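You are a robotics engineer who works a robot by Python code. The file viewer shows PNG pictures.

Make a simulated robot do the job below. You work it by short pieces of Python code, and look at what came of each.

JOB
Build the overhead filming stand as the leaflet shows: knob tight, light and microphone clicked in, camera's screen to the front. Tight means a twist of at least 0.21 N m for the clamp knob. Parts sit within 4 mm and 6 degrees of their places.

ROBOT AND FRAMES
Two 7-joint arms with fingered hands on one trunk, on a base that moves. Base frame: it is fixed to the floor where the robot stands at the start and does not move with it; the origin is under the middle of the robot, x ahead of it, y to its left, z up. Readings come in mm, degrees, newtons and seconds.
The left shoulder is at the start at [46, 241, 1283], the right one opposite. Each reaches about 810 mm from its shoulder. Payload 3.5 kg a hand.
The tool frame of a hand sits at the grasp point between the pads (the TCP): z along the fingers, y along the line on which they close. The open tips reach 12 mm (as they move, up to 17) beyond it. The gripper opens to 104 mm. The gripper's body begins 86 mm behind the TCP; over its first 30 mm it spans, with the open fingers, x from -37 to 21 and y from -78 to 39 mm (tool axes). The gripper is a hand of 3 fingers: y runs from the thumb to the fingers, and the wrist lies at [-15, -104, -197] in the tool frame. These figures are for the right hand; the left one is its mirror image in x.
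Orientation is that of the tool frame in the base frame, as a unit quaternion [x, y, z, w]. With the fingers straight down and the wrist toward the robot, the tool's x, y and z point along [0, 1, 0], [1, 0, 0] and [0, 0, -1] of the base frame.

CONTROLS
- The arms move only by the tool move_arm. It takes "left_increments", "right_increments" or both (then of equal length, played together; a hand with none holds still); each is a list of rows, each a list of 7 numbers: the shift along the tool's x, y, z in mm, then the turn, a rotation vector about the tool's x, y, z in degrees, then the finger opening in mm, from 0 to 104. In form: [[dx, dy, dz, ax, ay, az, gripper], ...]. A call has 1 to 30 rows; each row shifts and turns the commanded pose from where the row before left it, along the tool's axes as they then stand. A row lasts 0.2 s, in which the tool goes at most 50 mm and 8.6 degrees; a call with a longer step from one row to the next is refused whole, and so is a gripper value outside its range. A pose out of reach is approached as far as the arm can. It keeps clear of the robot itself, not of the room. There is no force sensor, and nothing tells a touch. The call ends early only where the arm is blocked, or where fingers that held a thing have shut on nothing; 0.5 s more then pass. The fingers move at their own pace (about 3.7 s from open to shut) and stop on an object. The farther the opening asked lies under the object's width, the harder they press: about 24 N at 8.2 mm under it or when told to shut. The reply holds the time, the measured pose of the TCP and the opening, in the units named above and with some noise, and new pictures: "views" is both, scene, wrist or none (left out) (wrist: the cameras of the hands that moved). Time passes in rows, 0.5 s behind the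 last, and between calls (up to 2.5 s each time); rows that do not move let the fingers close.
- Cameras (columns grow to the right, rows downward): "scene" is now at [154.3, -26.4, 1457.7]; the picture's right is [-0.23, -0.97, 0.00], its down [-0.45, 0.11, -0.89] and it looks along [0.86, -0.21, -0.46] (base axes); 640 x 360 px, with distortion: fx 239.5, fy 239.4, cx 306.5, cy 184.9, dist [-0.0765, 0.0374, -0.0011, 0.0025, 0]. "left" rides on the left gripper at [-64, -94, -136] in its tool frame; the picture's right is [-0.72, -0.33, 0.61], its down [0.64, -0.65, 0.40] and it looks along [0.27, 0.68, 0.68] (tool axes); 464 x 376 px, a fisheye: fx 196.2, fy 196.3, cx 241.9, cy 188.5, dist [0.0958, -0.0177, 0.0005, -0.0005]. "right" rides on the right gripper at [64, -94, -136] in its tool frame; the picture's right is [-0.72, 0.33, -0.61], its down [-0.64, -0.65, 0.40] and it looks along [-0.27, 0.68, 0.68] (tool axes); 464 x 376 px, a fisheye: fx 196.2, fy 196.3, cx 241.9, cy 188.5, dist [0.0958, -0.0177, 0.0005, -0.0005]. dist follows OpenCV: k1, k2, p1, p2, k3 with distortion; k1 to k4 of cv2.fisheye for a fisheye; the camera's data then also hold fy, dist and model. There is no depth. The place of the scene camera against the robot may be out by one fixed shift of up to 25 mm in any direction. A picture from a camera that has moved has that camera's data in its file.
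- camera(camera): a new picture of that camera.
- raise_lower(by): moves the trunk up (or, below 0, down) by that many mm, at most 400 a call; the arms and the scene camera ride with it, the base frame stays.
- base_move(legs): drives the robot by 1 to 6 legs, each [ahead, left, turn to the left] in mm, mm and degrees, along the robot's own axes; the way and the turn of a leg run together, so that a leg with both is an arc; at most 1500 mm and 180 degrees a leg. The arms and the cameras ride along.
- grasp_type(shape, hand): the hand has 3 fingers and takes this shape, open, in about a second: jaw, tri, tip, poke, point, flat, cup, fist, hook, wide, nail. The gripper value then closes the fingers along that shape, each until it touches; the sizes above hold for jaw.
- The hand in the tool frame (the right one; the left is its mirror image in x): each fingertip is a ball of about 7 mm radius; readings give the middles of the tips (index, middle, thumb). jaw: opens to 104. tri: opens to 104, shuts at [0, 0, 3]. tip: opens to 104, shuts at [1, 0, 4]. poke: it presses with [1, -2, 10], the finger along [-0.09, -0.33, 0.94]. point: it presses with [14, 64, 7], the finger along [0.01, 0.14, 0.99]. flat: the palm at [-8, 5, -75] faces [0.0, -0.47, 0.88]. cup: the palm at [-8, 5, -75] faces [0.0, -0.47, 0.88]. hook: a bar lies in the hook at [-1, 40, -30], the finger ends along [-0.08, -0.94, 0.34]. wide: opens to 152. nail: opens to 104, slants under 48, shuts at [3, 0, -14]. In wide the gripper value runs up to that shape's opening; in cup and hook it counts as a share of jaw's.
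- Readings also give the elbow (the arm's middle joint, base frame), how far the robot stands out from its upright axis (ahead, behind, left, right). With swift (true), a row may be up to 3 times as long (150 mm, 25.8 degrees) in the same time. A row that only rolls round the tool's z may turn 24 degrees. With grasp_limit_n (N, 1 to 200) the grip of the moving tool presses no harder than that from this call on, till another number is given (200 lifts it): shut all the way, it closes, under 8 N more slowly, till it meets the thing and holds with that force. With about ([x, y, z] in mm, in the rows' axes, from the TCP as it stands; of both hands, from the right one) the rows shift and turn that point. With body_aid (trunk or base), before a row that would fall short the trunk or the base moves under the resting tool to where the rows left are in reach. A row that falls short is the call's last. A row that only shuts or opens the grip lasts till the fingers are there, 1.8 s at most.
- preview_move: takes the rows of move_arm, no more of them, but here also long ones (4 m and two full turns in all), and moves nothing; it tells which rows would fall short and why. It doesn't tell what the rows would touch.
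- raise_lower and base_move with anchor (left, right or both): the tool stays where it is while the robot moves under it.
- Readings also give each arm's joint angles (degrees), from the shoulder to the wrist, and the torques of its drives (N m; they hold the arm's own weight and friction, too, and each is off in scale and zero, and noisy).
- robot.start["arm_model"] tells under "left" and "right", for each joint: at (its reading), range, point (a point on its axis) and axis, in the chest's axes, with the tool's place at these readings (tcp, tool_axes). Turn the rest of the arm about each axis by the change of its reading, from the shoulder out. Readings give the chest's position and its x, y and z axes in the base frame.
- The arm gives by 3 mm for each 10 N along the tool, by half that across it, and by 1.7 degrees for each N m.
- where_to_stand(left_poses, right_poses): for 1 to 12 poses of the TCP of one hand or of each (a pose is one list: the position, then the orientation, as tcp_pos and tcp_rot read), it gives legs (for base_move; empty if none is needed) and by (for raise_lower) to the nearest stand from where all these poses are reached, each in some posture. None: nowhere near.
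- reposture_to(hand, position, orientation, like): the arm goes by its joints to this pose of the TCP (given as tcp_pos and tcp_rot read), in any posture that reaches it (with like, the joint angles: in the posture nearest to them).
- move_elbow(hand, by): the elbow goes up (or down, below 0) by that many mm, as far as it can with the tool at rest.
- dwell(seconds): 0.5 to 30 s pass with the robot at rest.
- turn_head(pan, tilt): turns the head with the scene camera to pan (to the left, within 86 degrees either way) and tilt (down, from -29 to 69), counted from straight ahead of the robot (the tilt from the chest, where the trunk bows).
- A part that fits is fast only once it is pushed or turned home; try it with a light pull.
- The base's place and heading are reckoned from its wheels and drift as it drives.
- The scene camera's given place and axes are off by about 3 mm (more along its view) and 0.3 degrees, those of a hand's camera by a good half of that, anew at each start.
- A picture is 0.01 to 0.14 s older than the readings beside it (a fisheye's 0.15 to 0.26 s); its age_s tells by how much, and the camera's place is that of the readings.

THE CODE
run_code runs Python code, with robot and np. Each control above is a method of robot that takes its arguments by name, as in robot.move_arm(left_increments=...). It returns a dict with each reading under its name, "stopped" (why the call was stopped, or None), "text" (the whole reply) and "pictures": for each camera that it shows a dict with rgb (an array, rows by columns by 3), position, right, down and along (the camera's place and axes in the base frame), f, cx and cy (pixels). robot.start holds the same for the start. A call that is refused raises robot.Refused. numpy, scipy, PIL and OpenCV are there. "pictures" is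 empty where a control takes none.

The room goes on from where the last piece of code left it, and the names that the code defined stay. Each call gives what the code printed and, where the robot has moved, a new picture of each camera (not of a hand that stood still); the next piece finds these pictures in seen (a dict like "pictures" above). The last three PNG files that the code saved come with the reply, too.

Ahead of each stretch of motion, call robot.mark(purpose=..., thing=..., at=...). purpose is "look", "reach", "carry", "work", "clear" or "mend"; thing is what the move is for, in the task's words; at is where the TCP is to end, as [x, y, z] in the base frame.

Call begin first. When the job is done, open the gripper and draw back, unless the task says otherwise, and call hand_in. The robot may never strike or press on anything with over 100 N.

Request:
begin()

```text
The code runs in /workdir/runs/start0.
clock: 0.0
left_tcp_pos: [533.3, 131.0, 1050.2]
left_tcp_rot: [0.707, 0.707, 0.0, 0.0]
left_opening: 103.6
left_shape: jaw
left_fingertips: [[-5.3, 57.6, 2.9], [10.8, 59.7, 4.6], [-0.3, -58.5, 1.0]]
left_joint angles: [42.8, 7.3, -24.9, 105.9, 7.6, -104.2, 26.7]
left_joint torques: [8.76, 0.34, 2.28, 3.75, -0.1, 0.61, 0.03]
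left_elbow: [250.6, 268.4, 1061.2]
right_tcp_pos: [403.2, -288.4, 1083.9]
right_tcp_rot: [0.707, 0.707, 0.0, 0.0]
right_opening: 103.8
right_shape: jaw
right_fingertips: [[6.1, 57.6, 3.4], [-11.3, 58.9, 3.7], [0.3, -58.9, 2.3]]
right_joint angles: [39.5, 68.7, -29.4, 138.6, -127.0, 87.4, -125.2]
right_joint torques: [7.37, 7.79, 4.17, 0.63, -0.17, -0.45, 0.04]
right_elbow: [135.9, -515.7, 1196.8]
trunk travel left (down, up): [-379.0, 375.0]
robot x, y, heading: [-0.0, 2.2, 0.2]
stands out: [609.0, 240.0, 327.0, 590.0]
chest position: [25.2, -0.4, 1285.0]
chest axes: [[0.9973, 0.0, -0.073], [0.0, 1.0, 0.0], [0.073, 0.0, 0.9973]]
head pan, tilt: [-13.5, 27.6]
at 0 s; pictures: scene, right, left
```

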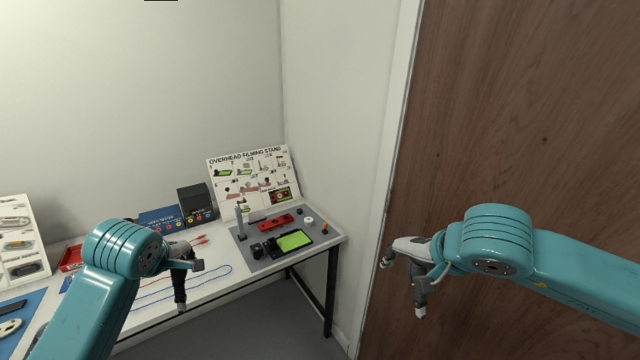

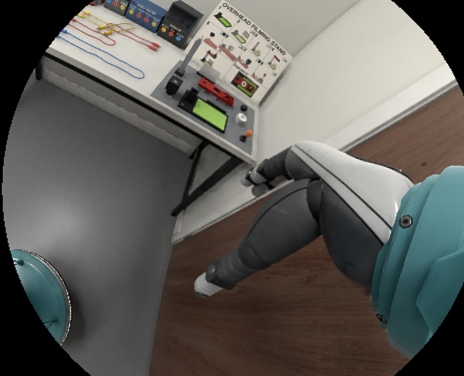

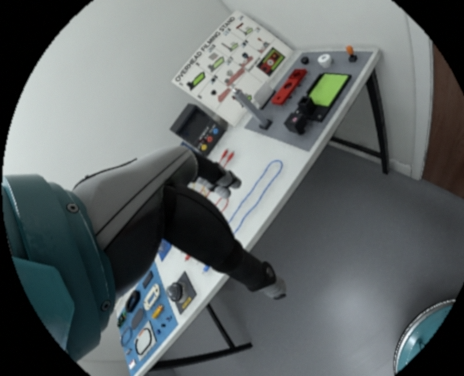

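```python
import numpy as np, cv2
from PIL import Image
s=robot.start
print({k:(v if k not in('pictures','text','arm_model') else '...') for k,v in s.items()})
print(s['arm_model'])
for k,p in s['pictures'].items():
    print(k,{a:b for a,b in p.items() if a!='rgb'})
def crop(p,box,sc,name):
    im=Image.fromarray(np.asarray(p['rgb']).astype(np.uint8)).crop(box)
    im=im.resize((int(im.width*sc),int(im.height*sc)),Image.LANCZOS); im.save(name); return im
crop(s['pictures']['scene'],(190,130,370,290),6,'a.png')
crop(s['pictures']['right'],(140,0,320,170),6,'b.png')
crop(s['pictures']['left'],(160,0,390,170),5,'c.png')
```

```text
{'stopped': None, 'text': '...', 'clock': 0.0, 'left_tcp_pos': [533.3, 131.0, 1050.2], 'left_tcp_rot': [0.707, 0.707, 0.0, 0.0], 'left_opening': 103.6, 'left_shape': 'jaw', 'left_fingertips': [[-5.3, 57.6, 2.9], [10.8, 59.7, 4.6], [-0.3, -58.5, 1.0]], 'left_joint angles': [42.8, 7.3, -24.9, 105.9, 7.6, -104.2, 26.7], 'left_joint torques': [8.76, 0.34, 2.28, 3.75, -0.1, 0.61, 0.03], 'left_elbow': [250.6, 268.4, 1061.2], 'right_tcp_pos': [403.2, -288.4, 1083.9], 'right_tcp_rot': [0.707, 0.707, 0.0, 0.0], 'right_opening': 103.8, 'right_shape': 'jaw', 'right_fingertips': [[6.1, 57.6, 3.4], [-11.3, 58.9, 3.7], [0.3, -58.9, 2.3]], 'right_joint angles': [39.5, 68.7, -29.4, 138.6, -127.0, 87.4, -125.2], 'right_joint torques': [7.37, 7.79, 4.17, 0.63, -0.17, -0.45, 0.04], 'right_elbow': [135.9, -515.7, 1196.8], 'trunk travel left (down, up)': [-379.0, 375.0], 'robot x, y, heading': [-0.0, 2.2, 0.2], 'stands out': [609.0, 240.0, 327.0, 590.0], 'chest position': [25.2, -0.4, 1285.0], 'chest axes': [[0.9973, 0.0, -0.073], [0.0, 1.0, 0.0], [0.073, 0.0, 0.9973]], 'head pan, tilt': [-13.5, 27.6], 'pictures': '...', 'arm_model': '...'}
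{'left': {'at': [42.83, 7.35, -24.86, 105.95, 7.59, -104.23, 26.73], 'range': [[-66.0, 170.0], [-23.0, 147.0], [-147.0, 147.0], [2.0, 144.0], [-164.0, 164.0], [-115.0, 115.0], [-172.0, 172.0]], 'point': [[20.0, 173.5, 0.0], [20.0, 240.5, 0.0], [81.0, 252.1, -65.8], [243.5, 267.1, -202.8], [311.3, 228.5, -151.0], [404.0, 146.0, -8.1], [440.2, 146.0, -49.5]], 'axis': [[0.0, -1.0, 0.0], [0.7333, 0.0, 0.6799], [-0.6743, -0.1279, 0.7273], [-0.2294, -0.8999, -0.3709], [-0.4897, 0.436, -0.755], [-0.3385, -0.8931, -0.2962], [-0.6585, -0.0001, 0.7526]], 'slides': [False, False, False, False, False, False, False], 'tcp': [522.6, 130.9, -197.2], 'tool_axes': [[0.0, 1.0, 0.0001], [0.9973, 0.0, 0.0729], [0.0729, 0.0001, -0.9973]]}, 'right': {'at': [39.53, 68.69, -29.35, 138.58, -127.01, 87.36, -125.16], 'range': [[-66.0, 170.0], [-23.0, 147.0], [-147.0, 147.0], [2.0, 144.0], [-164.0, 164.0], [-115.0, 115.0], [-172.0, 172.0]], 'point': [[20.0, -173.5, 0.0], [20.0, -240.5, 0.0], [40.9, -324.8, -25.4], [117.4, -516.4, -78.7], [183.9, -457.5, -49.0], [271.6, -302.9, 16.1], [307.8, -302.9, -25.3]], 'axis': [[0.0, -1.0, 0.0], [-0.7713, 0.0, -0.6365], [0.2313, -0.9316, -0.2803], [-0.1388, -0.3167, 0.9383], [0.4636, 0.8165, 0.3442], [-0.6153, 0.5761, -0.538], [0.6583, 0.0, -0.7528]], 'slides': [False, False, False, False, False, False, False], 'tcp': [390.1, -287.8, -173.0], 'tool_axes': [[0.0002, 1.0, 0.0002], [0.9974, -0.0003, 0.0727], [0.0727, 0.0002, -0.9974]]}}
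scene {'position': array([ 154.3,  -26.4, 1457.7]), 'right': array([-0.2329, -0.9725,  0.    ]), 'down': array([-0.451,  0.108, -0.886]), 'along': array([ 0.8616, -0.2063, -0.4637]), 'f': 239.5, 'cx': 306.5, 'cy': 184.9, 'fy': 239.4, 'dist': array([-0.0765,  0.0374, -0.0011,  0.0025,  0.    ]), 'model': 'radial', 'age_s': 0.078}
right {'position': array([ 307.9, -223.4, 1219.9]), 'right': array([ 0.3265, -0.72  ,  0.6123]), 'down': array([-0.6534, -0.64  , -0.4042]), 'along': array([ 0.683 , -0.2681, -0.6794]), 'f': 196.2, 'cx': 241.9, 'cy': 188.5, 'fy': 196.3, 'dist': array([ 0.0958, -0.0177,  0.0005, -0.0005]), 'model': 'fisheye', 'age_s': 0.247}
left {'position': array([ 438.9,   66.4, 1185.8]), 'right': array([-0.3276, -0.7185, -0.6136]), 'down': array([-0.6521,  0.6419, -0.4034]), 'along': array([ 0.6837,  0.268 , -0.6787]), 'f': 196.2, 'cx': 241.9, 'cy': 188.5, 'fy': 196.3, 'dist': array([ 0.0958, -0.0177,  0.0005, -0.0005]), 'model': 'fisheye', 'age_s': 0.2}
at 0 s; pictures: a.png, b.png, c.png
```

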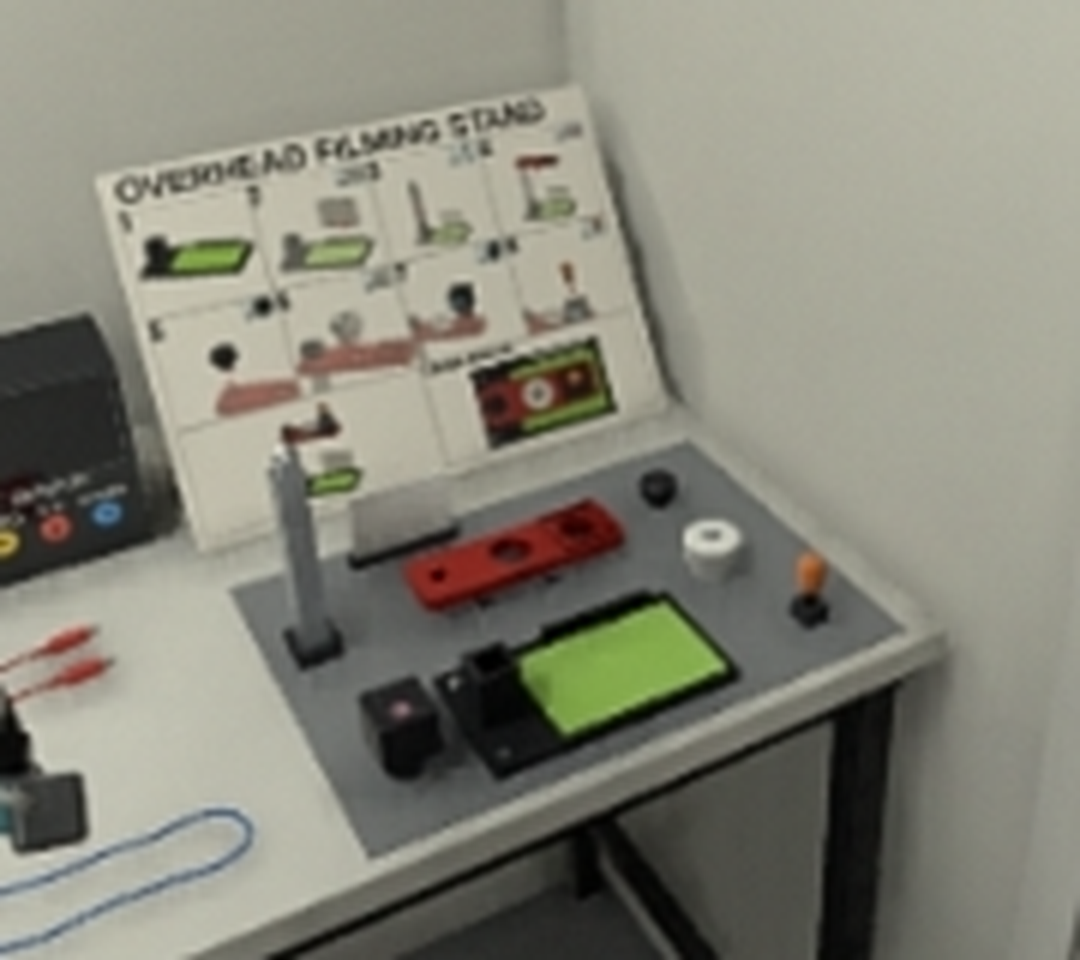

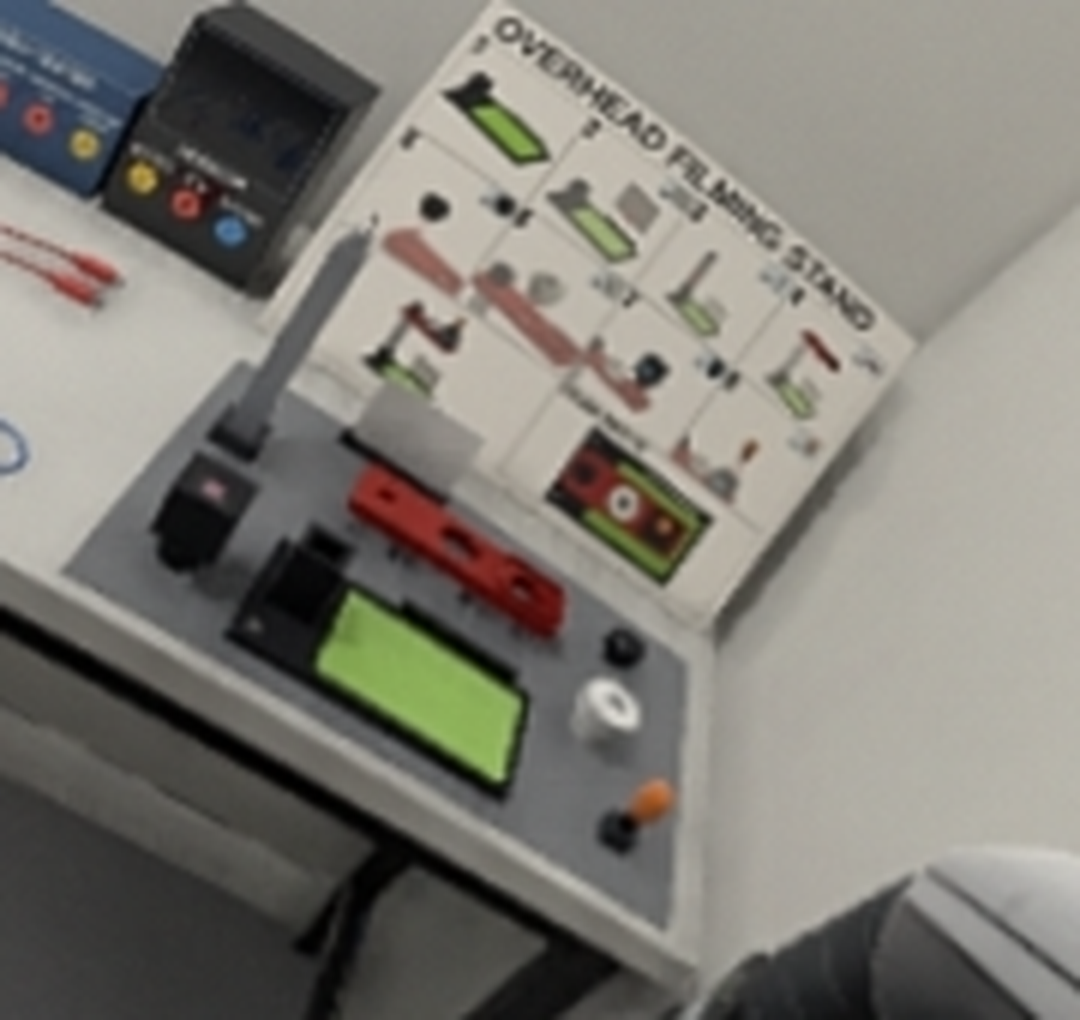

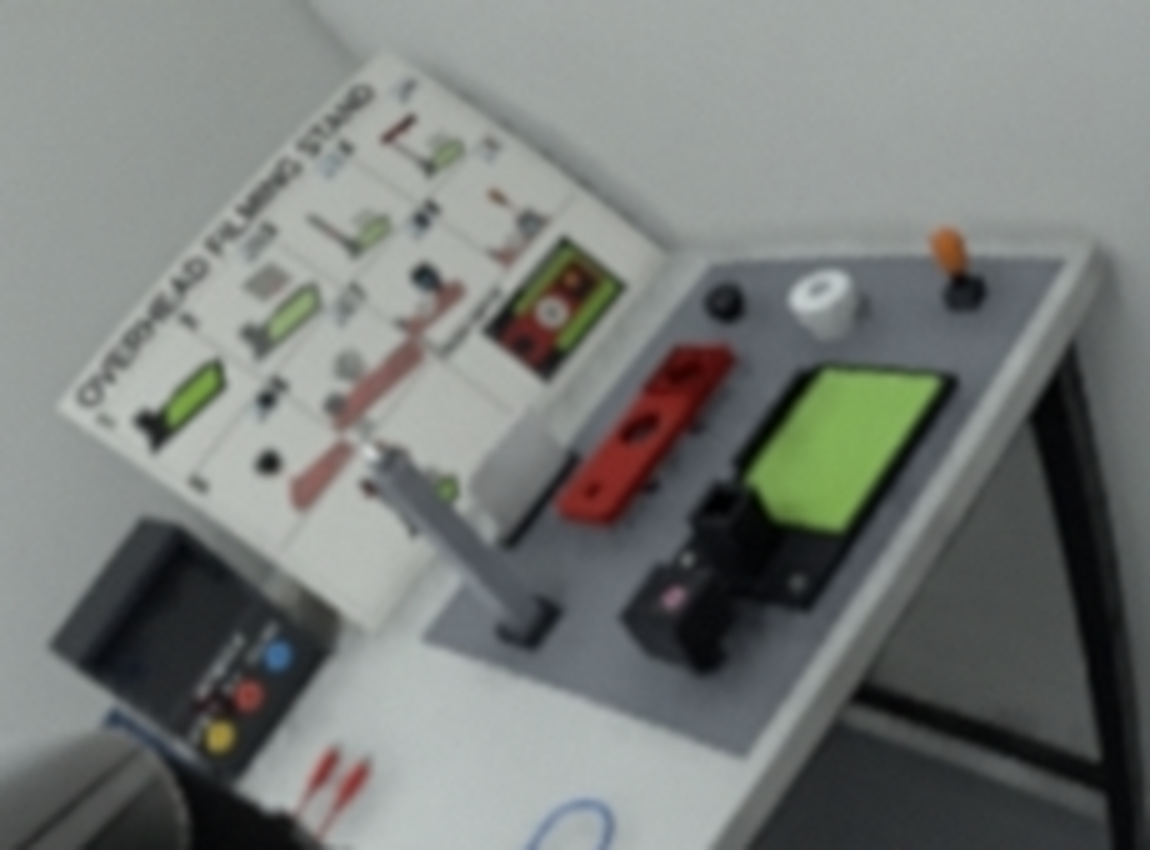

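```python
from scipy.spatial.transform import Rotation as Rot
def K(p): return np.array([[p['f'],0,p['cx']],[0,p['fy'],p['cy']],[0,0,1.]])
def Rc(p):
    R=np.array([p['right'],p['down'],p['along']]).T
    u,_,vt=np.linalg.svd(R); return u@vt
def ray(p,uv):
    pt=np.array([[uv]],float)
    if p['model']=='fisheye':
        xd=(uv[0]-p['cx'])/p['f']; yd=(uv[1]-p['cy'])/p['fy']; td=np.hypot(xd,yd); k=p['dist']; t=td
        for _ in range(30):
            t-= (t*(1+k[0]*t**2+k[1]*t**4+k[2]*t**6+k[3]*t**8)-td)/(1+3*k[0]*t**2+5*k[1]*t**4+7*k[2]*t**6+9*k[3]*t**8)
        d=np.array([np.sin(t)*xd/max(td,1e-9),np.sin(t)*yd/max(td,1e-9),np.cos(t)])
    else:
        n=cv2.undistortPointsIter(pt,K(p),np.array(p['dist']),None,None,(3,50,1e-9))[0,0]
        d=np.array([n[0],n[1],1.]); d/=np.linalg.norm(d)
    return np.array(p['position'],float),Rc(p)@d
def proj(p,X):
    X=np.atleast_2d(np.array(X,float)); c=(X-p['position'])@Rc(p)
    if p['model']=='fisheye':
        r=np.hypot(c[:,0],c[:,1]); t=np.arctan2(r,c[:,2]); k=p['dist']
        td=t*(1+k[0]*t**2+k[1]*t**4+k[2]*t**6+k[3]*t**8)
        return np.stack([p['cx']+p['f']*td*c[:,0]/np.maximum(r,1e-9),p['cy']+p['fy']*td*c[:,1]/np.maximum(r,1e-9)],1)
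    x=c[:,0]/c[:,2]; y=c[:,1]/c[:,2]; k1,k2,p1,p2,k3=p['dist']; r2=x*x+y*y; g=1+k1*r2+k2*r2**2+k3*r2**3
    return np.stack([p['cx']+p['f']*(x*g+2*p1*x*y+p2*(r2+2*x*x)),p['cy']+p['fy']*(y*g+p1*(r2+2*y*y)+2*p2*x*y)],1)
def onz(p,uv,z):
    o,d=ray(p,uv); return o+d*(z-o[2])/d[2]
def tri(obs):
    A=np.zeros((3,3)); b=np.zeros(3)
    for p,uv in obs:
        o,d=ray(p,uv); M=np.eye(3)-np.outer(d,d); A+=M; b+=M@o
    X=np.linalg.solve(A,b)
    return X.round(1),[ (proj(p,X)[0]-uv).round(1).tolist() for p,uv in obs]
np.set_printoptions(suppress=True,precision=2)
P0=s['pictures']; S,Rr,L=P0['scene'],P0['right'],P0['left']
fa=lambda x,y:(190+x/6-.5,130+y/6-.5); fb=lambda x,y:(140+x/6-.5,y/6-.5); fc=lambda x,y:(160+x/5-.5,y/5-.5)
pts={'matFL':((370,858),(63,572),(742,755)),'matFR':((905,630),(668,930),(1065,260)),'matBL':((231,590),(245,362),(422,637)),'matBR':((688,440),(686,658),(712,265)),
'knob':((658,487),(622,648),(724,301)),'light':((712,537),(615,706),(820,290)),'mic':((811,572),(652,800),(948,250)),'cam':((402,708),(213,488),(673,598)),'posttop':((282,455),(370,226),(368,447)),
'leafTL':((96,178),(497,0),(57,408)),'leafTR':((580,85),(915,343),(385,55)),'leafBL':((202,552),(260,325),(368,632)),'tableFR':((945,632),(693,968),(1093,242)),'green_FL':((563,736),(316,665),(842,530)),'green_FR':((728,668),(503,785),(943,378))}
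for k,(a,b,c) in pts.items(): print(k,tri([(S,fa(*a)),(Rr,fb(*b)),(L,fc(*c))]))
print('floor', onz(S,(327,336),0), onz(S,(353,357),0), onz(Rr,(173,243),0), onz(Rr,(150,370),0),onz(L,(422,180),0),onz(L,(460,197),0),onz(L,(386,172),0),onz(L,(250,346),0))
print('robot base', onz(Rr,(70,310),250),onz(L,(400,340),250))
```

```text
matFL (array([765.3,  18.8, 806.9]), [[1.8, 0.4], [0.2, -1.0], [-1.3, 1.3]])
matFR (array([ 880.9, -352.4,  812.3]), [[1.7, 0.5], [-0.5, -1.2], [-0.9, 0.2]])
matBL (array([1045.3,  108.9,  806.8]), [[1.6, 0.1], [0.1, -0.5], [-1.0, 1.2]])
matBR (array([1149.3, -259. ,  817.5]), [[1.3, 0.7], [-0.1, -0.6], [-1.1, 0.2]])
knob (array([1074.5, -218.6,  826. ]), [[1.5, 0.6], [0.1, -1.0], [-0.9, 0.7]])
light (array([ 982.7, -240.2,  839.4]), [[1.8, 0.5], [-0.3, -1.2], [-1.0, 0.7]])
mic (array([ 911.7, -292.2,  850.6]), [[1.7, 0.5], [-0.5, -1.1], [-1.1, 0.2]])
cam (array([823.6,  -8.4, 864.2]), [[1.6, 0.5], [-0.0, -0.8], [-1.4, 0.7]])
posttop (array([957.5,  48.2, 972.2]), [[1.7, -0.4], [-0.5, -0.5], [-0.8, 1.4]])
leafTL (array([1230.5,  179.5, 1066.4]), [[1.4, -0.1], [-0.1, -0.2], [-0.8, 1.1]])
leafTR (array([1353.2, -210.2, 1066.4]), [[1.2, 0.5], [-0.2, -0.2], [-1.3, 0.2]])
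leafBL (array([1096.7,  135.4,  809.5]), [[0.8, -0.1], [0.2, -0.4], [-0.2, 1.0]])
tableFR (array([ 880.5, -381.3,  806.2]), [[1.4, 0.3], [-0.2, -1.2], [-0.4, 0.6]])
green_FL (array([ 824.8, -104.9,  821.3]), [[1.9, 0.3], [-0.6, -0.9], [-1.4, 0.6]])
green_FR (array([ 863.8, -222. ,  819.4]), [[2.0, 0.5], [-0.5, -1.3], [-1.2, 0.6]])
floor [ 924.19 -336.08    0.  ] [ 777.05 -441.45    0.  ] [ 751.07 -448.83    0.  ] [  24.37 -698.26    0.  ] [ 728.   -459.45    0.  ] [ 506.49 -540.91    0.  ] [ 917.05 -348.01    0.  ] [484.58 984.04   0.  ]
robot base [ 142.02 -186.28  250.  ] [208.11 137.35 250.  ]
at 0 s; pictures: none, as the robot has not moved
```

```python
from scipy.optimize import least_squares
AM=s['arm_model']
def chest(r): 
    A=np.array(r['chest axes']).T; u,_,vt=np.linalg.svd(A); return np.array(r['chest position'],float),u@vt
def fk(hand,q,ch):
    m=AM[hand]; R=np.eye(3); t=np.zeros(3); pts=[]
    for i in range(7):
        p=np.array(m['point'][i]); a=np.array(m['axis'][i]); a=a/np.linalg.norm(a)
        pts.append(R@p+t)
        Ri=Rot.from_rotvec(a*np.radians(q[i]-m['at'][i])).as_matrix()
        t=R@(p-Ri@p)+t; R=R@Ri
    tcp=R@np.array(m['tcp'])+t; Rt=R@np.array(m['tool_axes']).T
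    c,A=ch
    return A@tcp+c, A@Rt, np.array(pts)@A.T+c
ch0=chest(s)
print(fk('right',s['right_joint angles'],ch0)); print(fk('right',s['left_joint angles'],ch0))
RD=np.array([[0,1,0],[1,0,0],[0,0,-1.]]).T
def Rz(a): return Rot.from_euler('z',a,degrees=True).as_matrix()
def Rtool(yaw,pitch=0,roll=0):
    # pitch>0: fingers lean forward (away from the wrist side)
    return Rz(yaw)@Rot.from_euler('y',-pitch,degrees=True).as_matrix()@Rot.from_euler('x',roll,degrees=True).as_matrix()@RD
def ik(hand,pos,R,ch,q0,j2=None,w=0.02):
    rg=np.array(AM[hand]['range'])
    def f(q):
        t,Rt,_=fk(hand,q,ch)
        e=[t-pos, 200*Rot.from_matrix(Rt@R.T).as_rotvec(), w*(q-q0)]
        if j2 is not None: e.append([0.2*(q[1]-j2)])
        return np.concatenate(e)
    r=least_squares(f,np.clip(q0,rg[:,0]+3.1,rg[:,1]-3.1),bounds=(rg[:,0]+3,rg[:,1]-3))
    return r.x,np.linalg.norm(r.fun[:6])
qL=np.array(s['left_joint angles'])
# robot-local targets for a stand at table coords (u0,v0)
T={'panel':(985,-330,860),'slot':(850,-410,870),'post':(928,-240,940),'sock':(800,-310,960),'arm':(920,-370,830),'armtop':(800,-360,970),'knob':(960,-530,825),'knobtop':(800,-310,990),'light':(866,-523,830),'cam':(783,-254,850),'camtop':(800,-450,1010),'mic':(782,-551,850),'mictop':(800,-450,1070)}
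for u0,v0 in [(330,-150)]:
    for k,t in T.items():
        q,e=ik('right',np.array([t[0]-u0,t[1]-v0,t[2]]),Rtool(0),ch0,qL,j2=20)
        print(k,q.round(0),round(e,1),fk('right',q,ch0)[2][3]+[u0,v0,0])
    for yaw in range(-90,151,30):
        t=T['knobtop']
        q,e=ik('right',np.array([t[0]-u0,t[1]-v0,t[2]]),Rtool(yaw),ch0,qL,j2=20)
        print(yaw,q.round(0),round(e,1),fk('right',q,ch0)[2][3]+[u0,v0,0])
print(robot.preview_move(right_increments=[[0,100,0,0,0,0,104]]))
```

```text
(array([ 401.2 , -288.25, 1083.48]), array([[-0.,  1., -0.],
       [ 1.,  0., -0.],
       [-0., -0., -1.]]), array([[  45.15, -173.9 , 1283.54],
       [  45.15, -240.9 , 1283.54],
       [  64.11, -325.21, 1256.68],
       [ 136.47, -516.81, 1197.91],
       [ 204.96, -457.87, 1222.57],
       [ 297.18, -303.21, 1280.93],
       [ 330.18, -303.23, 1236.93]]))
(array([ 531.87, -130.79, 1049.72]), array([[-0.,  1., -0.],
       [ 1.,  0., -0.],
       [-0., -0., -1.]]), array([[  45.15, -173.9 , 1283.54],
       [  45.15, -240.9 , 1283.54],
       [ 101.13, -252.39, 1213.38],
       [ 253.16, -267.27, 1064.83],
       [ 324.64, -228.57, 1111.38],
       [ 427.66, -146.03, 1247.04],
       [ 460.71, -145.99, 1203.09]]))
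panel [ 60.  15. -63.  47.  33. -47.  37.] 0.1 [ 629.05 -446.06 1127.67]
slot [ 20.  20. -14.  96.  14. -70.  16.] 0.0 [ 477.76 -487.99 1015.5 ]
post [ 60.  17. -63.  77.  25. -72.  53.] 0.0 [ 626.78 -453.97 1127.  ]
sock [ 26.  20. -29. 117.   9. -94.  35.] 0.0 [ 504.04 -479.92 1024.19]
arm [ 37.  19. -34.  69.  16. -56.  27.] 0.0 [ 552.13 -476.21 1052.89]
armtop [ 21.  20. -17. 120.  12. -94.  25.] 0.0 [ 486.18 -485.9  1018.12]
knob [ 47.  20. -11.  37.  31. -44. -14.] 0.0 [ 591.09 -489.1  1095.06]
knobtop [ 29.  20. -29. 120.  11. -99.  35.] 0.0 [ 520.57 -479.92 1033.09]
light [ 21.  20.   3.  78.  23. -60.  -8.] 0.0 [ 484.75 -496.91 1021.72]
cam [ 23.  19. -47. 104.  -0. -78.  50.] 0.0 [ 488.24 -471.68 1014.31]
camtop [  22.   20.    2.  121.   20. -100.    8.] 0.0 [ 487.55 -495.79 1022.46]
mic [  5.  20.  15.  99.  27. -68. -12.] 0.0 [ 408.5  -502.34 1003.77]
mictop [  31.   20.    3.  123.   22. -112.    9.] 0.0 [ 528.8  -496.15 1044.56]
-90 [  28.  -20.  -13.   95.  -58. -112.   78.] 44.6 [ 512.42 -281.75 1036.47]
-60 [  27.  -18.  -16.  103.  -51. -112.   53.] 0.6 [ 509.59 -289.09 1031.82]
-30 [  28.    5.  -28.  115.  -17. -112.   47.] 0.6 [ 520.33 -401.32 1017.81]
0 [ 29.  20. -29. 120.  11. -99.  35.] 0.0 [ 520.57 -479.92 1033.09]
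30 [ 27.  20. -18. 116.  31. -92.   2.] 0.0 [ 512.86 -485.65 1030.84]
60 [ 32.  20. -14. 105.  52. -95. -29.] 0.0 [ 533.75 -487.23 1044.03]
90 [  41.   20.  -18.   90.   66. -103.  -57.] 0.0 [ 570.09 -484.32 1071.24]
120 [  53.   19.  -29.   73.   76. -111.  -84.] 0.0 [ 609.13 -476.26 1111.01]
150 [  69.   20.  -58.   59.   93. -112. -111.] 0.1 [ 646.06 -470.56 1173.71]
{'stopped': None, 'text': 'every row is in reach\nright fingertips at the last pose, as now bent (base frame): [[561.0, -282.0, 1081.0], [562.0, -299.0, 1080.0], [444.0, -288.0, 1082.0]]', 'every row is in reach': '', 'right fingertips at the last pose, as now bent (base frame)': [[561.0, -282.0, 1081.0], [562.0, -299.0, 1080.0], [444.0, -288.0, 1082.0]], 'pictures': {}}
at 0 s; pictures: scene
```

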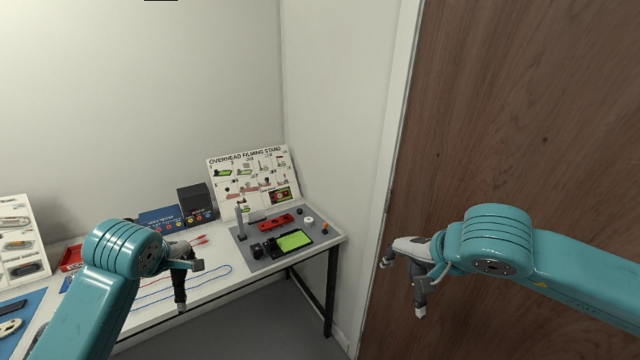

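```python
TH=17.4; RT=Rz(TH)
def toT(p): return np.array(p,float)@RT
def toB(p): return np.array(p,float)@RT.T
q0=np.array(s['right_joint angles'])
tp=np.array([450,-220,1090.]); tR=Rtool(0,20)
q1,e=ik('right',tp,tR,ch0,qL,j2=15); print(q1,e)
for a in np.linspace(0,1,11):
    t,R,p=fk('right',q0+(q1-q0)*a,ch0); print(round(a,1),t.round(),toT(t).round(),toT(p[3]).round(),toT(p[5]).round())
```

```text
[ 20.2   15.07  -8.61 141.     5.8  -98.69  17.21] 4.651392074849775
0.0 [ 401. -288. 1083.] [ 297. -395. 1083.] [ -24. -534. 1198.] [ 193. -378. 1281.]
0.1 [ 388. -166. 1115.] [ 321. -274. 1115.] [ -10. -526. 1175.] [ 198. -368. 1276.]
0.2 [ 362.  -81. 1194.] [ 321. -186. 1194.] [   2. -514. 1152.] [ 201. -358. 1272.]
0.3 [ 344.  -55. 1298.] [ 312. -156. 1298.] [  14. -501. 1129.] [ 204. -349. 1268.]
0.4 [ 352.  -87. 1390.] [ 310. -188. 1390.] [  23. -485. 1108.] [ 206. -341. 1264.]
0.5 [ 387. -155. 1439.] [ 322. -264. 1439.] [  32. -466. 1087.] [ 207. -334. 1261.]
0.6 [ 438. -229. 1429.] [ 349. -350. 1429.] [  38. -446. 1068.] [ 208. -328. 1257.]
0.7 [ 486. -280. 1365.] [ 380. -412. 1365.] [  44. -423. 1051.] [ 208. -323. 1253.]
0.8 [ 511. -292. 1269.] [ 400. -431. 1269.] [  48. -399. 1035.] [ 208. -318. 1250.]
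0.9 [ 500. -267. 1169.] [ 398. -404. 1169.] [  50. -373. 1022.] [ 208. -314. 1245.]
1.0 [ 454. -220. 1089.] [ 367. -346. 1089.] [  52. -347. 1010.] [ 207. -311. 1241.]
at 0 s; pictures: none, as the robot has not moved
```

```python
def quat(R): return Rot.from_matrix(R).as_quat().round(5).tolist()
def show(r):
    print('stopped:',r['stopped'],'| t',r.get('clock'))
    for k in ['right_tcp_pos','right_tcp_rot','right_opening','right_fingertips','right_joint angles','right_joint torques','right_elbow','robot x, y, heading','stands out','chest position']:
        print(' ',k,r.get(k))
tp=np.array([500,-200,1090.]); tR=Rtool(0,15)
q1,e=ik('right',tp,tR,ch0,qL,j2=15); print(q1,e)
robot.mark(purpose='reach',thing='filming stand kit (elbow tucked in, clear of the wall)',at=tp.tolist())
try:
    r=robot.reposture_to(hand='right',position=tp.tolist(),orientation=quat(tR),like=q1.round(1).tolist()); print(r['text'])
except robot.Refused as ex: print('refused',ex)
```

```text
[ 31.15  15.08 -14.8  128.26   6.98 -99.98  21.12] 0.005091361890467467
clock: 4.2
left_tcp_pos: [533.3, 131.1, 1050.1]
left_tcp_rot: [0.707, 0.707, 0.0, 0.0]
left_opening: 103.6
left_shape: jaw
left_fingertips: [[-5.3, 57.6, 2.9], [10.8, 59.7, 4.6], [-0.3, -58.5, 1.0]]
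left_joint angles: [42.8, 7.4, -24.9, 106.0, 7.6, -104.3, 26.7]
left_joint torques: [9.1, 0.26, 2.55, 3.96, -0.08, 0.53, 0.04]
left_elbow: [250.6, 268.4, 1061.2]
right_tcp_pos: [498.4, -200.2, 1090.2]
right_tcp_rot: [0.7, 0.702, 0.091, 0.094]
right_opening: 104.1
right_shape: jaw
right_fingertips: [[6.1, 57.6, 3.4], [-11.3, 58.9, 3.7], [0.3, -58.9, 2.3]]
right_joint angles: [44.7, 40.1, -37.5, 128.6, 22.3, -92.7, 49.8]
right_joint torques: [10.89, 3.2, 3.73, 1.75, -0.32, 0.43, 0.02]
right_elbow: [221.0, -421.4, 1113.9]
trunk travel left (down, up): [-379.0, 375.0]
robot x, y, heading: [-0.0, 2.2, 0.2]
stands out: [609.0, 240.0, 328.0, 496.0]
chest position: [25.2, -0.4, 1284.9]
chest axes: [[0.9973, 0.0, -0.0731], [0.0, 1.0, 0.0], [0.0731, 0.0, 0.9973]]
head pan, tilt: [-13.5, 27.6]
at 4 s; pictures: scene, right
```

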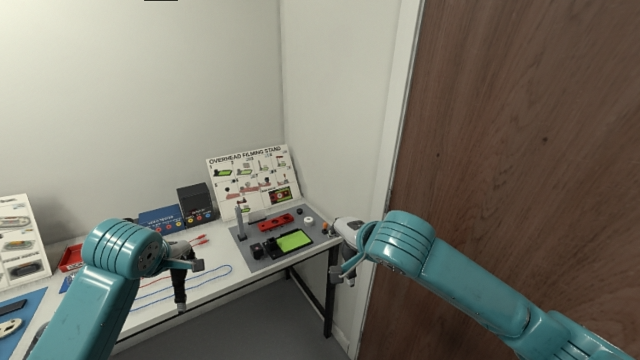

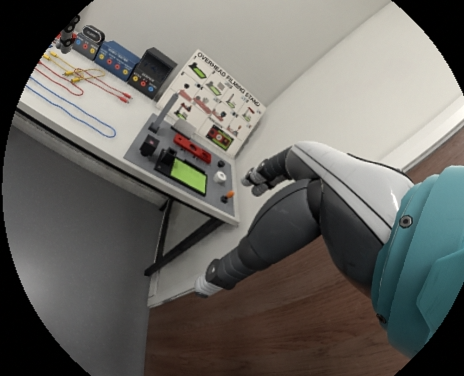

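```python
LOG=[]
def keep(tag,pics,r=None):
    for k,p in pics.items(): LOG.append((tag,k,p,r))
keep('start',P0,s); keep('repost',seen,r)
R1=seen['right']
for uv in [(149,307),(147,370),(150,275)]: print(toT(onz(R1,uv,0)))
for p in [[777.05,-441.45,0],[751.07,-448.83,0],[24.37,-698.26,0],[728,-459.45,0],[506.49,-540.91,0],[917,-348,0]]: print(toT(p))
r=robot.move_elbow(hand='right',by=-75); show(r)
```

```text
[ 566.82 -648.54    0.  ]
[ 216.9  -677.18    0.  ]
[ 760.69 -620.88    0.  ]
[ 609.48 -653.62    0.  ]
[ 582.48 -652.89    0.  ]
[-185.55 -673.6     0.  ]
[ 557.29 -656.13    0.  ]
[ 321.56 -667.62    0.  ]
[ 770.97 -606.3     0.  ]
stopped: None | t 5.3
  right_tcp_pos [498.6, -200.0, 1090.6]
  right_tcp_rot [0.7, 0.702, 0.092, 0.092]
  right_opening 104.1
  right_fingertips [[6.1, 57.6, 3.4], [-11.3, 58.9, 3.7], [0.3, -58.9, 2.3]]
  right_joint angles [32.7, 20.4, -18.2, 128.6, 10.7, -99.3, 26.8]
  right_joint torques [10.57, 2.94, 2.18, 2.39, -0.13, 0.62, 0.14]
  right_elbow [207.3, -335.7, 1044.4]
  robot x, y, heading [-0.0, 2.2, 0.2]
  stands out [609.0, 240.0, 328.0, 403.0]
  chest position [25.3, -0.1, 1284.7]
at 5 s; pictures: scene
```

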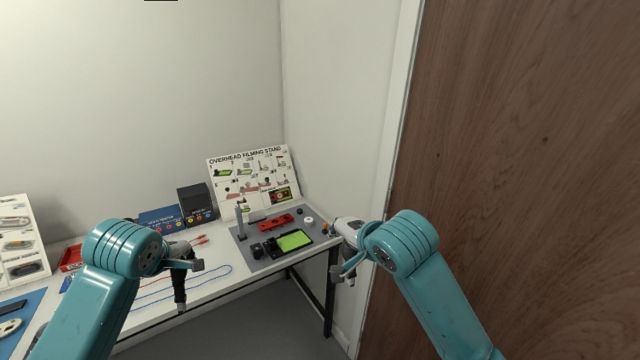

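```python
D=toB([360,-120,0]); leg=Rz(-TH/2)@D/np.sinc(np.radians(TH/2)/np.pi); print(leg)
robot.mark(purpose='reach',thing='filming stand kit',at=toB([858,-320,1090]).tolist())
r=robot.base_move(legs=[[float(leg[0]),float(leg[1]),TH-0.2]]); show(r); keep('drive',r['pictures'],r)
r=robot.turn_head(pan=-30,tilt=48); print(r['text']); keep('head',r['pictures'],r)
```

```text
[375.45 -64.41   0.  ]
stopped: None | t 8.0
  right_tcp_pos [912.2, -52.8, 1089.5]
  right_tcp_rot [0.587, 0.799, 0.105, 0.078]
  right_opening 104.1
  right_fingertips [[6.1, 57.6, 3.4], [-11.3, 58.9, 3.7], [0.3, -58.9, 2.3]]
  right_joint angles [32.8, 20.6, -18.4, 128.5, 10.6, -99.2, 27.0]
  right_joint torques [10.18, 2.74, 2.35, 2.37, -0.06, 0.65, 0.05]
  right_elbow [672.4, -272.2, 1044.8]
  robot x, y, heading [371.5, -10.4, 17.5]
  stands out [610.0, 240.0, 327.0, 404.0]
  chest position [400.7, -0.5, 1284.0]
clock: 9.2
left_tcp_pos: [845.7, 272.9, 1049.4]
left_tcp_rot: [0.594, 0.804, 0.0, 0.0]
left_opening: 103.6
left_shape: jaw
left_fingertips: [[-5.3, 57.6, 2.9], [10.8, 59.7, 4.6], [-0.3, -58.5, 1.0]]
left_joint angles: [42.9, 7.3, -24.8, 106.0, 7.6, -104.3, 26.7]
left_joint torques: [8.77, 0.16, 2.43, 3.5, -0.1, 0.57, 0.07]
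left_elbow: [540.5, 323.3, 1064.4]
right_tcp_pos: [912.0, -53.0, 1089.8]
right_tcp_rot: [0.587, 0.799, 0.105, 0.078]
right_opening: 104.1
right_shape: jaw
right_fingertips: [[6.1, 57.6, 3.4], [-11.3, 58.9, 3.7], [0.3, -58.9, 2.3]]
right_joint angles: [32.8, 20.6, -18.4, 128.5, 10.6, -99.2, 27.0]
right_joint torques: [10.08, 2.13, 2.36, 2.27, -0.07, 0.67, 0.07]
right_elbow: [669.4, -270.1, 1044.6]
trunk travel left (down, up): [-379.0, 375.0]
robot x, y, heading: [371.9, -10.3, 17.5]
stands out: [609.0, 240.0, 327.0, 404.0]
chest position: [400.4, -0.8, 1284.1]
chest axes: [[0.9533, 0.2929, -0.0732], [-0.2937, 0.9559, 0.0], [0.0699, 0.0215, 0.9973]]
head pan, tilt: [-30.0, 48.0]
at 9 s; pictures: scene, right, left
```

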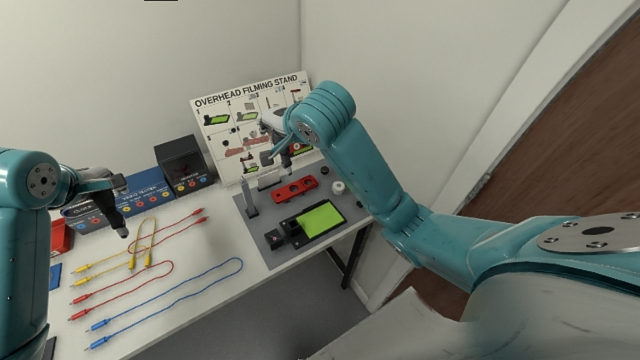

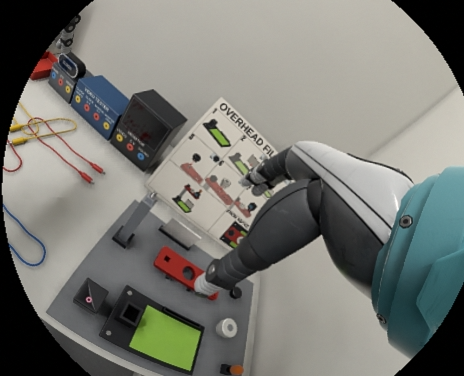

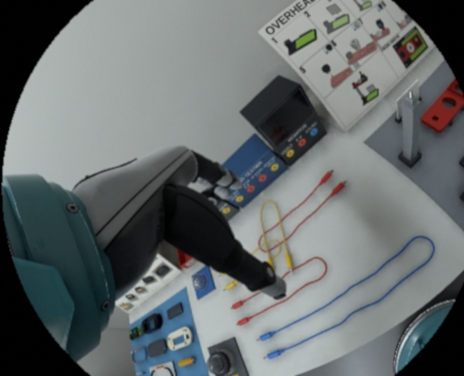

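```python
def snap(cam,n=6,tag=None):
    ps=[];rs=[]
    for i in range(n):
        r=robot.camera(camera=cam); ps.append(r['pictures'][cam]); rs.append(r)
    p=dict(ps[-1]); p['rgb']=np.mean([np.asarray(q['rgb'],float) for q in ps],0)
    for k in ['position','right','down','along']: p[k]=toT(np.mean([q[k] for q in ps],0))
    p['spread']=np.std([q['position'] for q in ps],0)
    if 'right_tcp_pos' in rs[0]:
        p['tcp']=toT(np.mean([q['right_tcp_pos'] for q in rs],0))
        p['Rt']=RT.T@Rot.from_quat([q['right_tcp_rot'] for q in rs]).mean().as_matrix()
        p['tips']=np.mean([q['right_fingertips'] for q in rs],0)
    p['r']={k:v for k,v in rs[-1].items() if k!='pictures'}
    if tag: PIC[tag]=p
    return p
PIC={}
def save(a,name): Image.fromarray(np.clip(a,0,255).astype(np.uint8)).save(name)
def sample(p,X):
    sh=X.shape[:2]; uv=proj(p,X.reshape(-1,3)).reshape(sh+(2,)).astype(np.float32)
    return cv2.remap(np.asarray(p['rgb'],np.float32),uv[...,0],uv[...,1],cv2.INTER_LANCZOS4)
def plane(p,o,ex,ey,w,h,sc):
    xx,yy=np.meshgrid(np.arange(int(w*sc))/sc,np.arange(int(h*sc))/sc)
    return sample(p,np.array(o)+xx[...,None]*np.array(ex)+yy[...,None]*np.array(ey))
def virt(p,X,size=100,px=900,gam=1.0):
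    """pinhole view from p's centre toward X, upright"""
    d=np.array(X,float)-p['position']; D=np.linalg.norm(d); d/=D
    rt=np.cross(d,[0,0,1.]) if abs(d[2])<0.9 else np.cross(d,[1,0,0.])
    rt/=np.linalg.norm(rt); dn=np.cross(d,rt); f=px*D/size
    xx,yy=np.meshgrid((np.arange(px)-px/2)/f,(np.arange(px)-px/2)/f)
    im=sample(p,p['position']+100*(d+xx[...,None]*rt+yy[...,None]*dn))
    im=255*(np.clip(im,0,255)/255)**gam
    return dict(rgb=im,position=p['position'],right=rt,down=dn,along=d,f=f,fy=f,cx=px/2,cy=px/2,dist=np.zeros(5),model='radial')
a=snap('scene',8,'s1'); b=snap('right',8,'r1'); c=snap('left',8,'l1')
print(a['spread'],b['spread'],a['r'])
TL,TR,BL=toT([1230.5,179.5,1066.4]),toT([1353.2,-210.2,1066.4]),toT([1096.7,135.4,809.5]); print(TL,TR,BL)
ex=(TR-TL)/np.linalg.norm(TR-TL); ey=(BL-TL)/np.linalg.norm(BL-TL)
save(plane(a,TL-20*ex-20*ey,ex,ey,450,330,3),'a.png')
save(plane(b,TL-20*ex-20*ey,ex,ey,450,330,3),'b.png')
save(virt(b,[870,-370,830],480,1300,0.7)['rgb'],'c.png')
```

```text
[0. 0. 0.] [0. 0. 0.] {'stopped': None, 'text': 'taken', 'taken': ''}
[1227.87 -196.68 1066.4 ] [1228.42 -605.24 1066.4 ] [1087.01 -198.75  809.5 ]
at 9 s; pictures: a.png, b.png, c.png
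```

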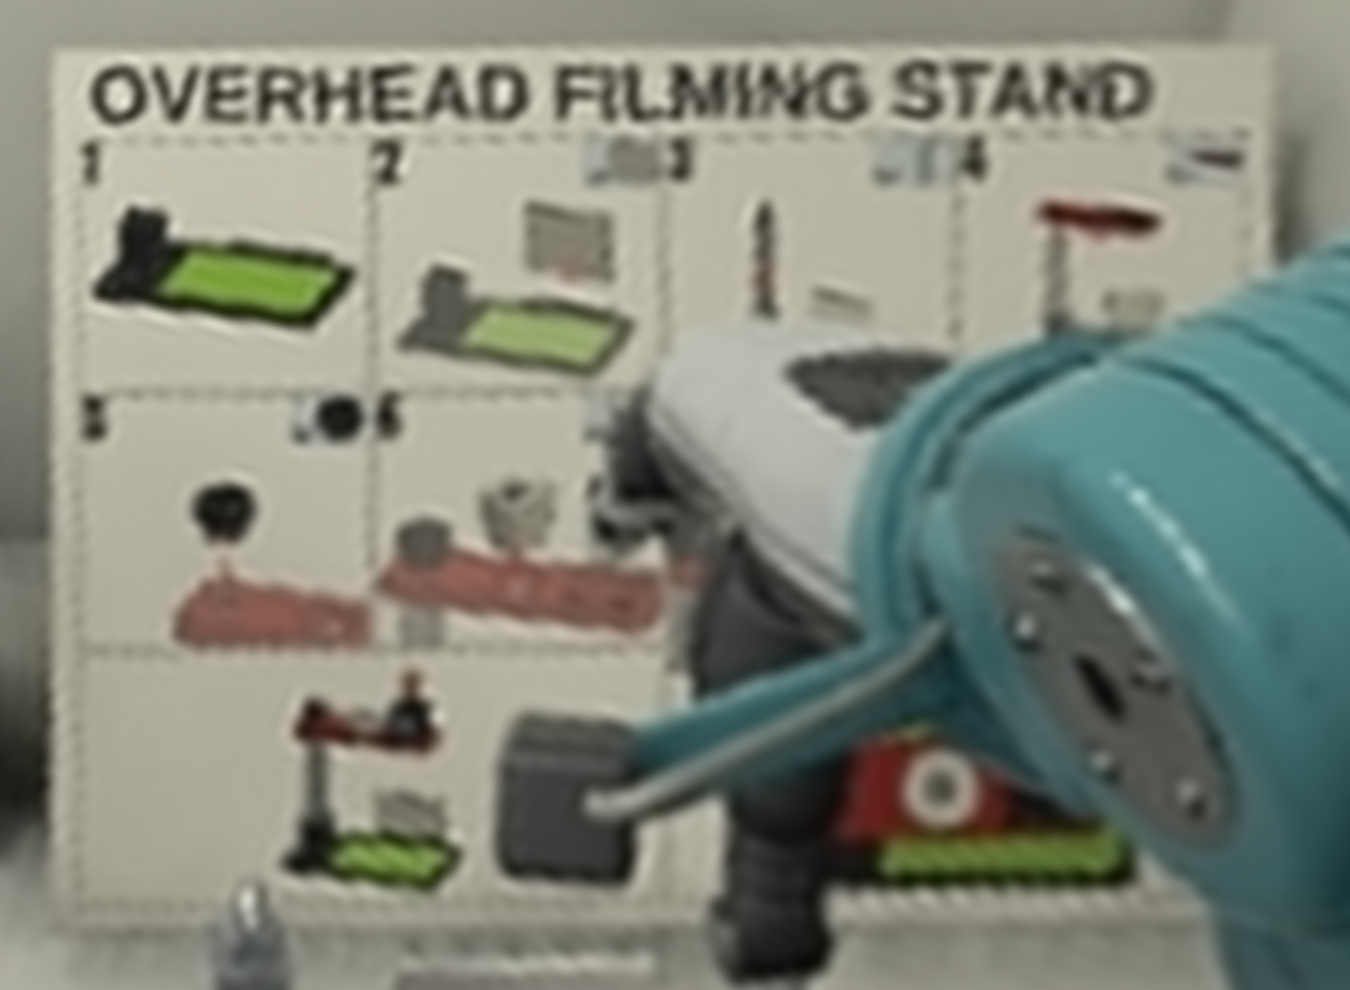

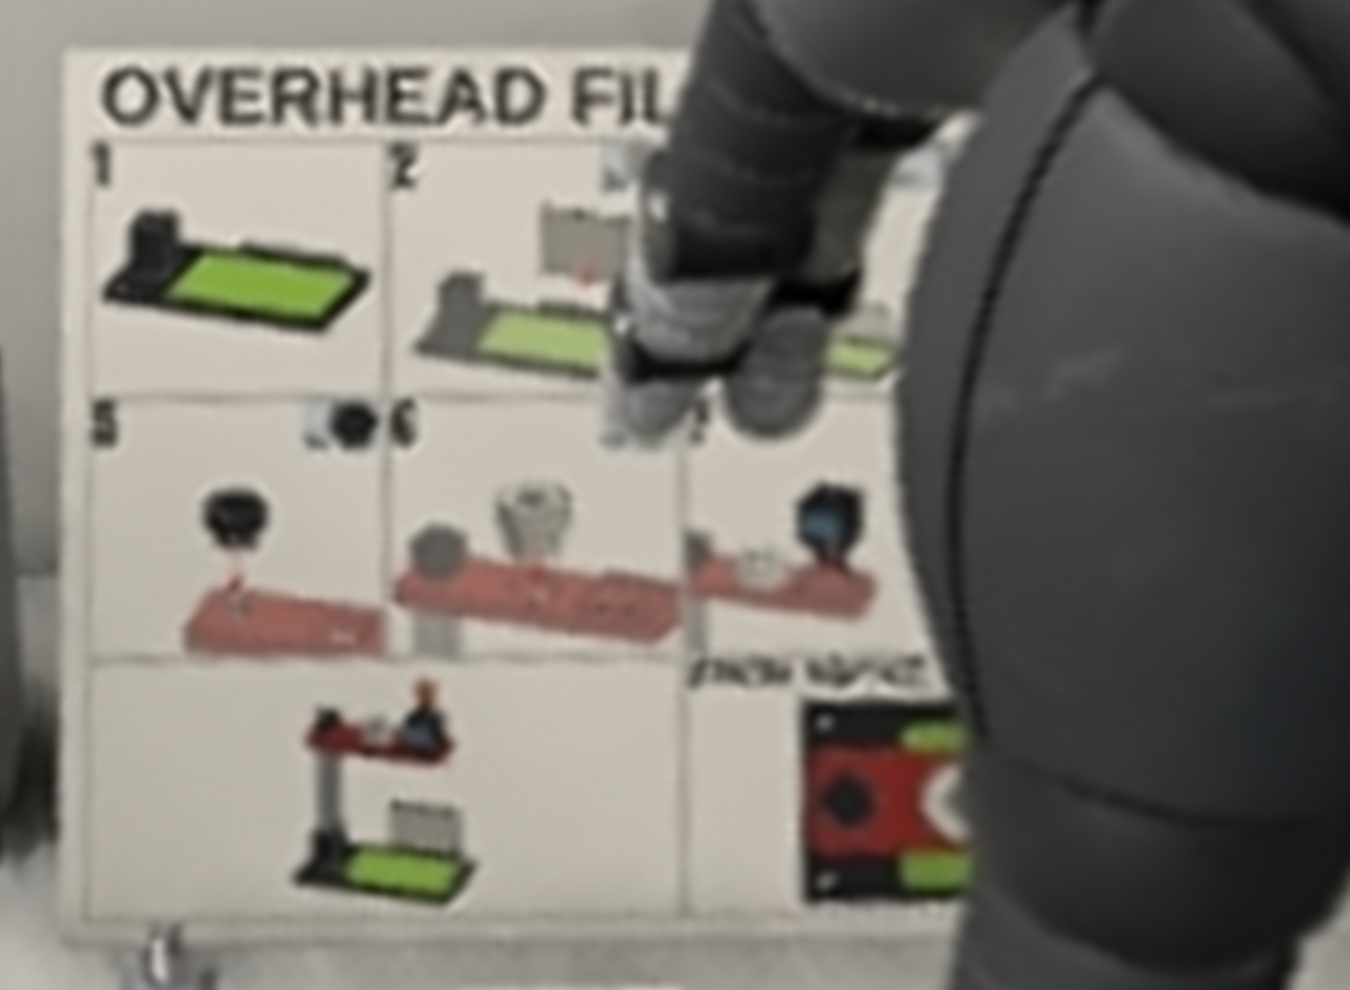

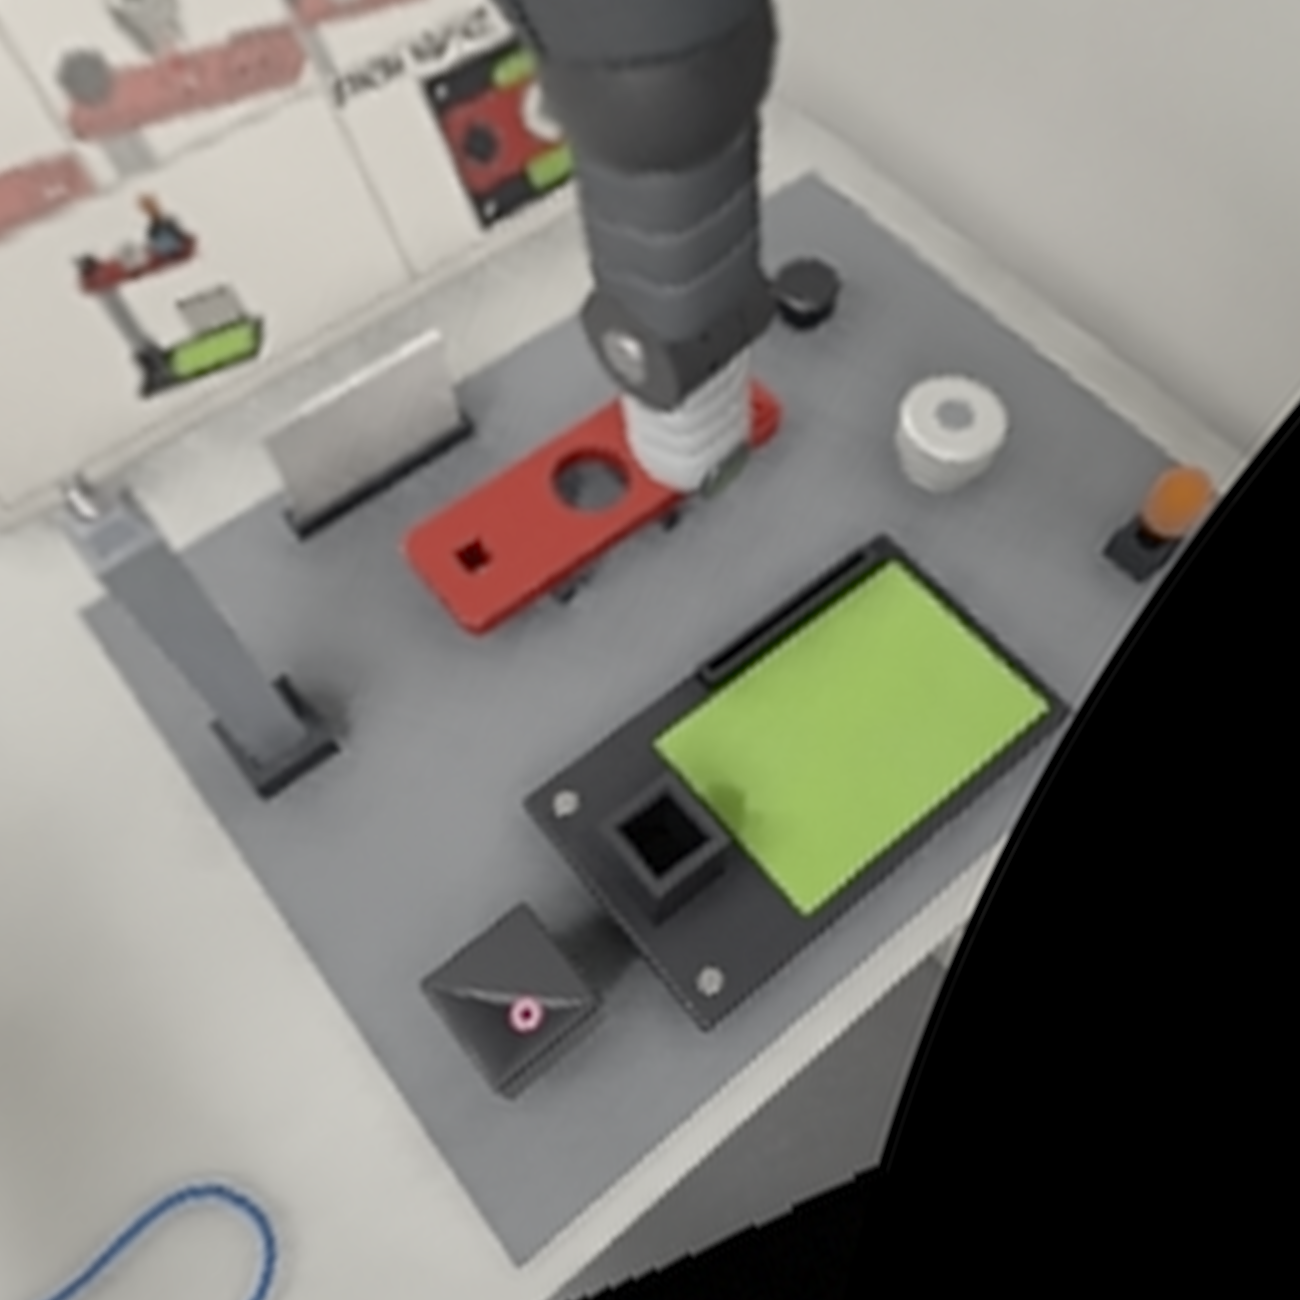

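```python
V={}
V['s1']=virt(a,[870,-370,830],480,1300,0.7); V['r1']=virt(b,[870,-370,830],480,1300,0.7); V['l1']=virt(c,[980,-330,880],400,1100,0.7)
save(V['s1']['rgb'],'a.png'); save(V['l1']['rgb'],'b.png')
def Tp(p):
    p=dict(p)
    for k in ['position','right','down','along']: p[k]=toT(p[k])
    return p
PIC['r0']=Tp(Rr); PIC['l0']=Tp(L); PIC['s0']=Tp(S); PIC['r0b']=Tp(R1)
save(np.vstack([np.hstack([plane(PIC[k],TL-20*ex-20*ey,ex,ey,450,330,1.7) for k in ks]) for ks in (['r0b','l0'],['s0','l1'])]),'c.png')
```

```text
at 9 s; pictures: a.png, b.png, c.png
```

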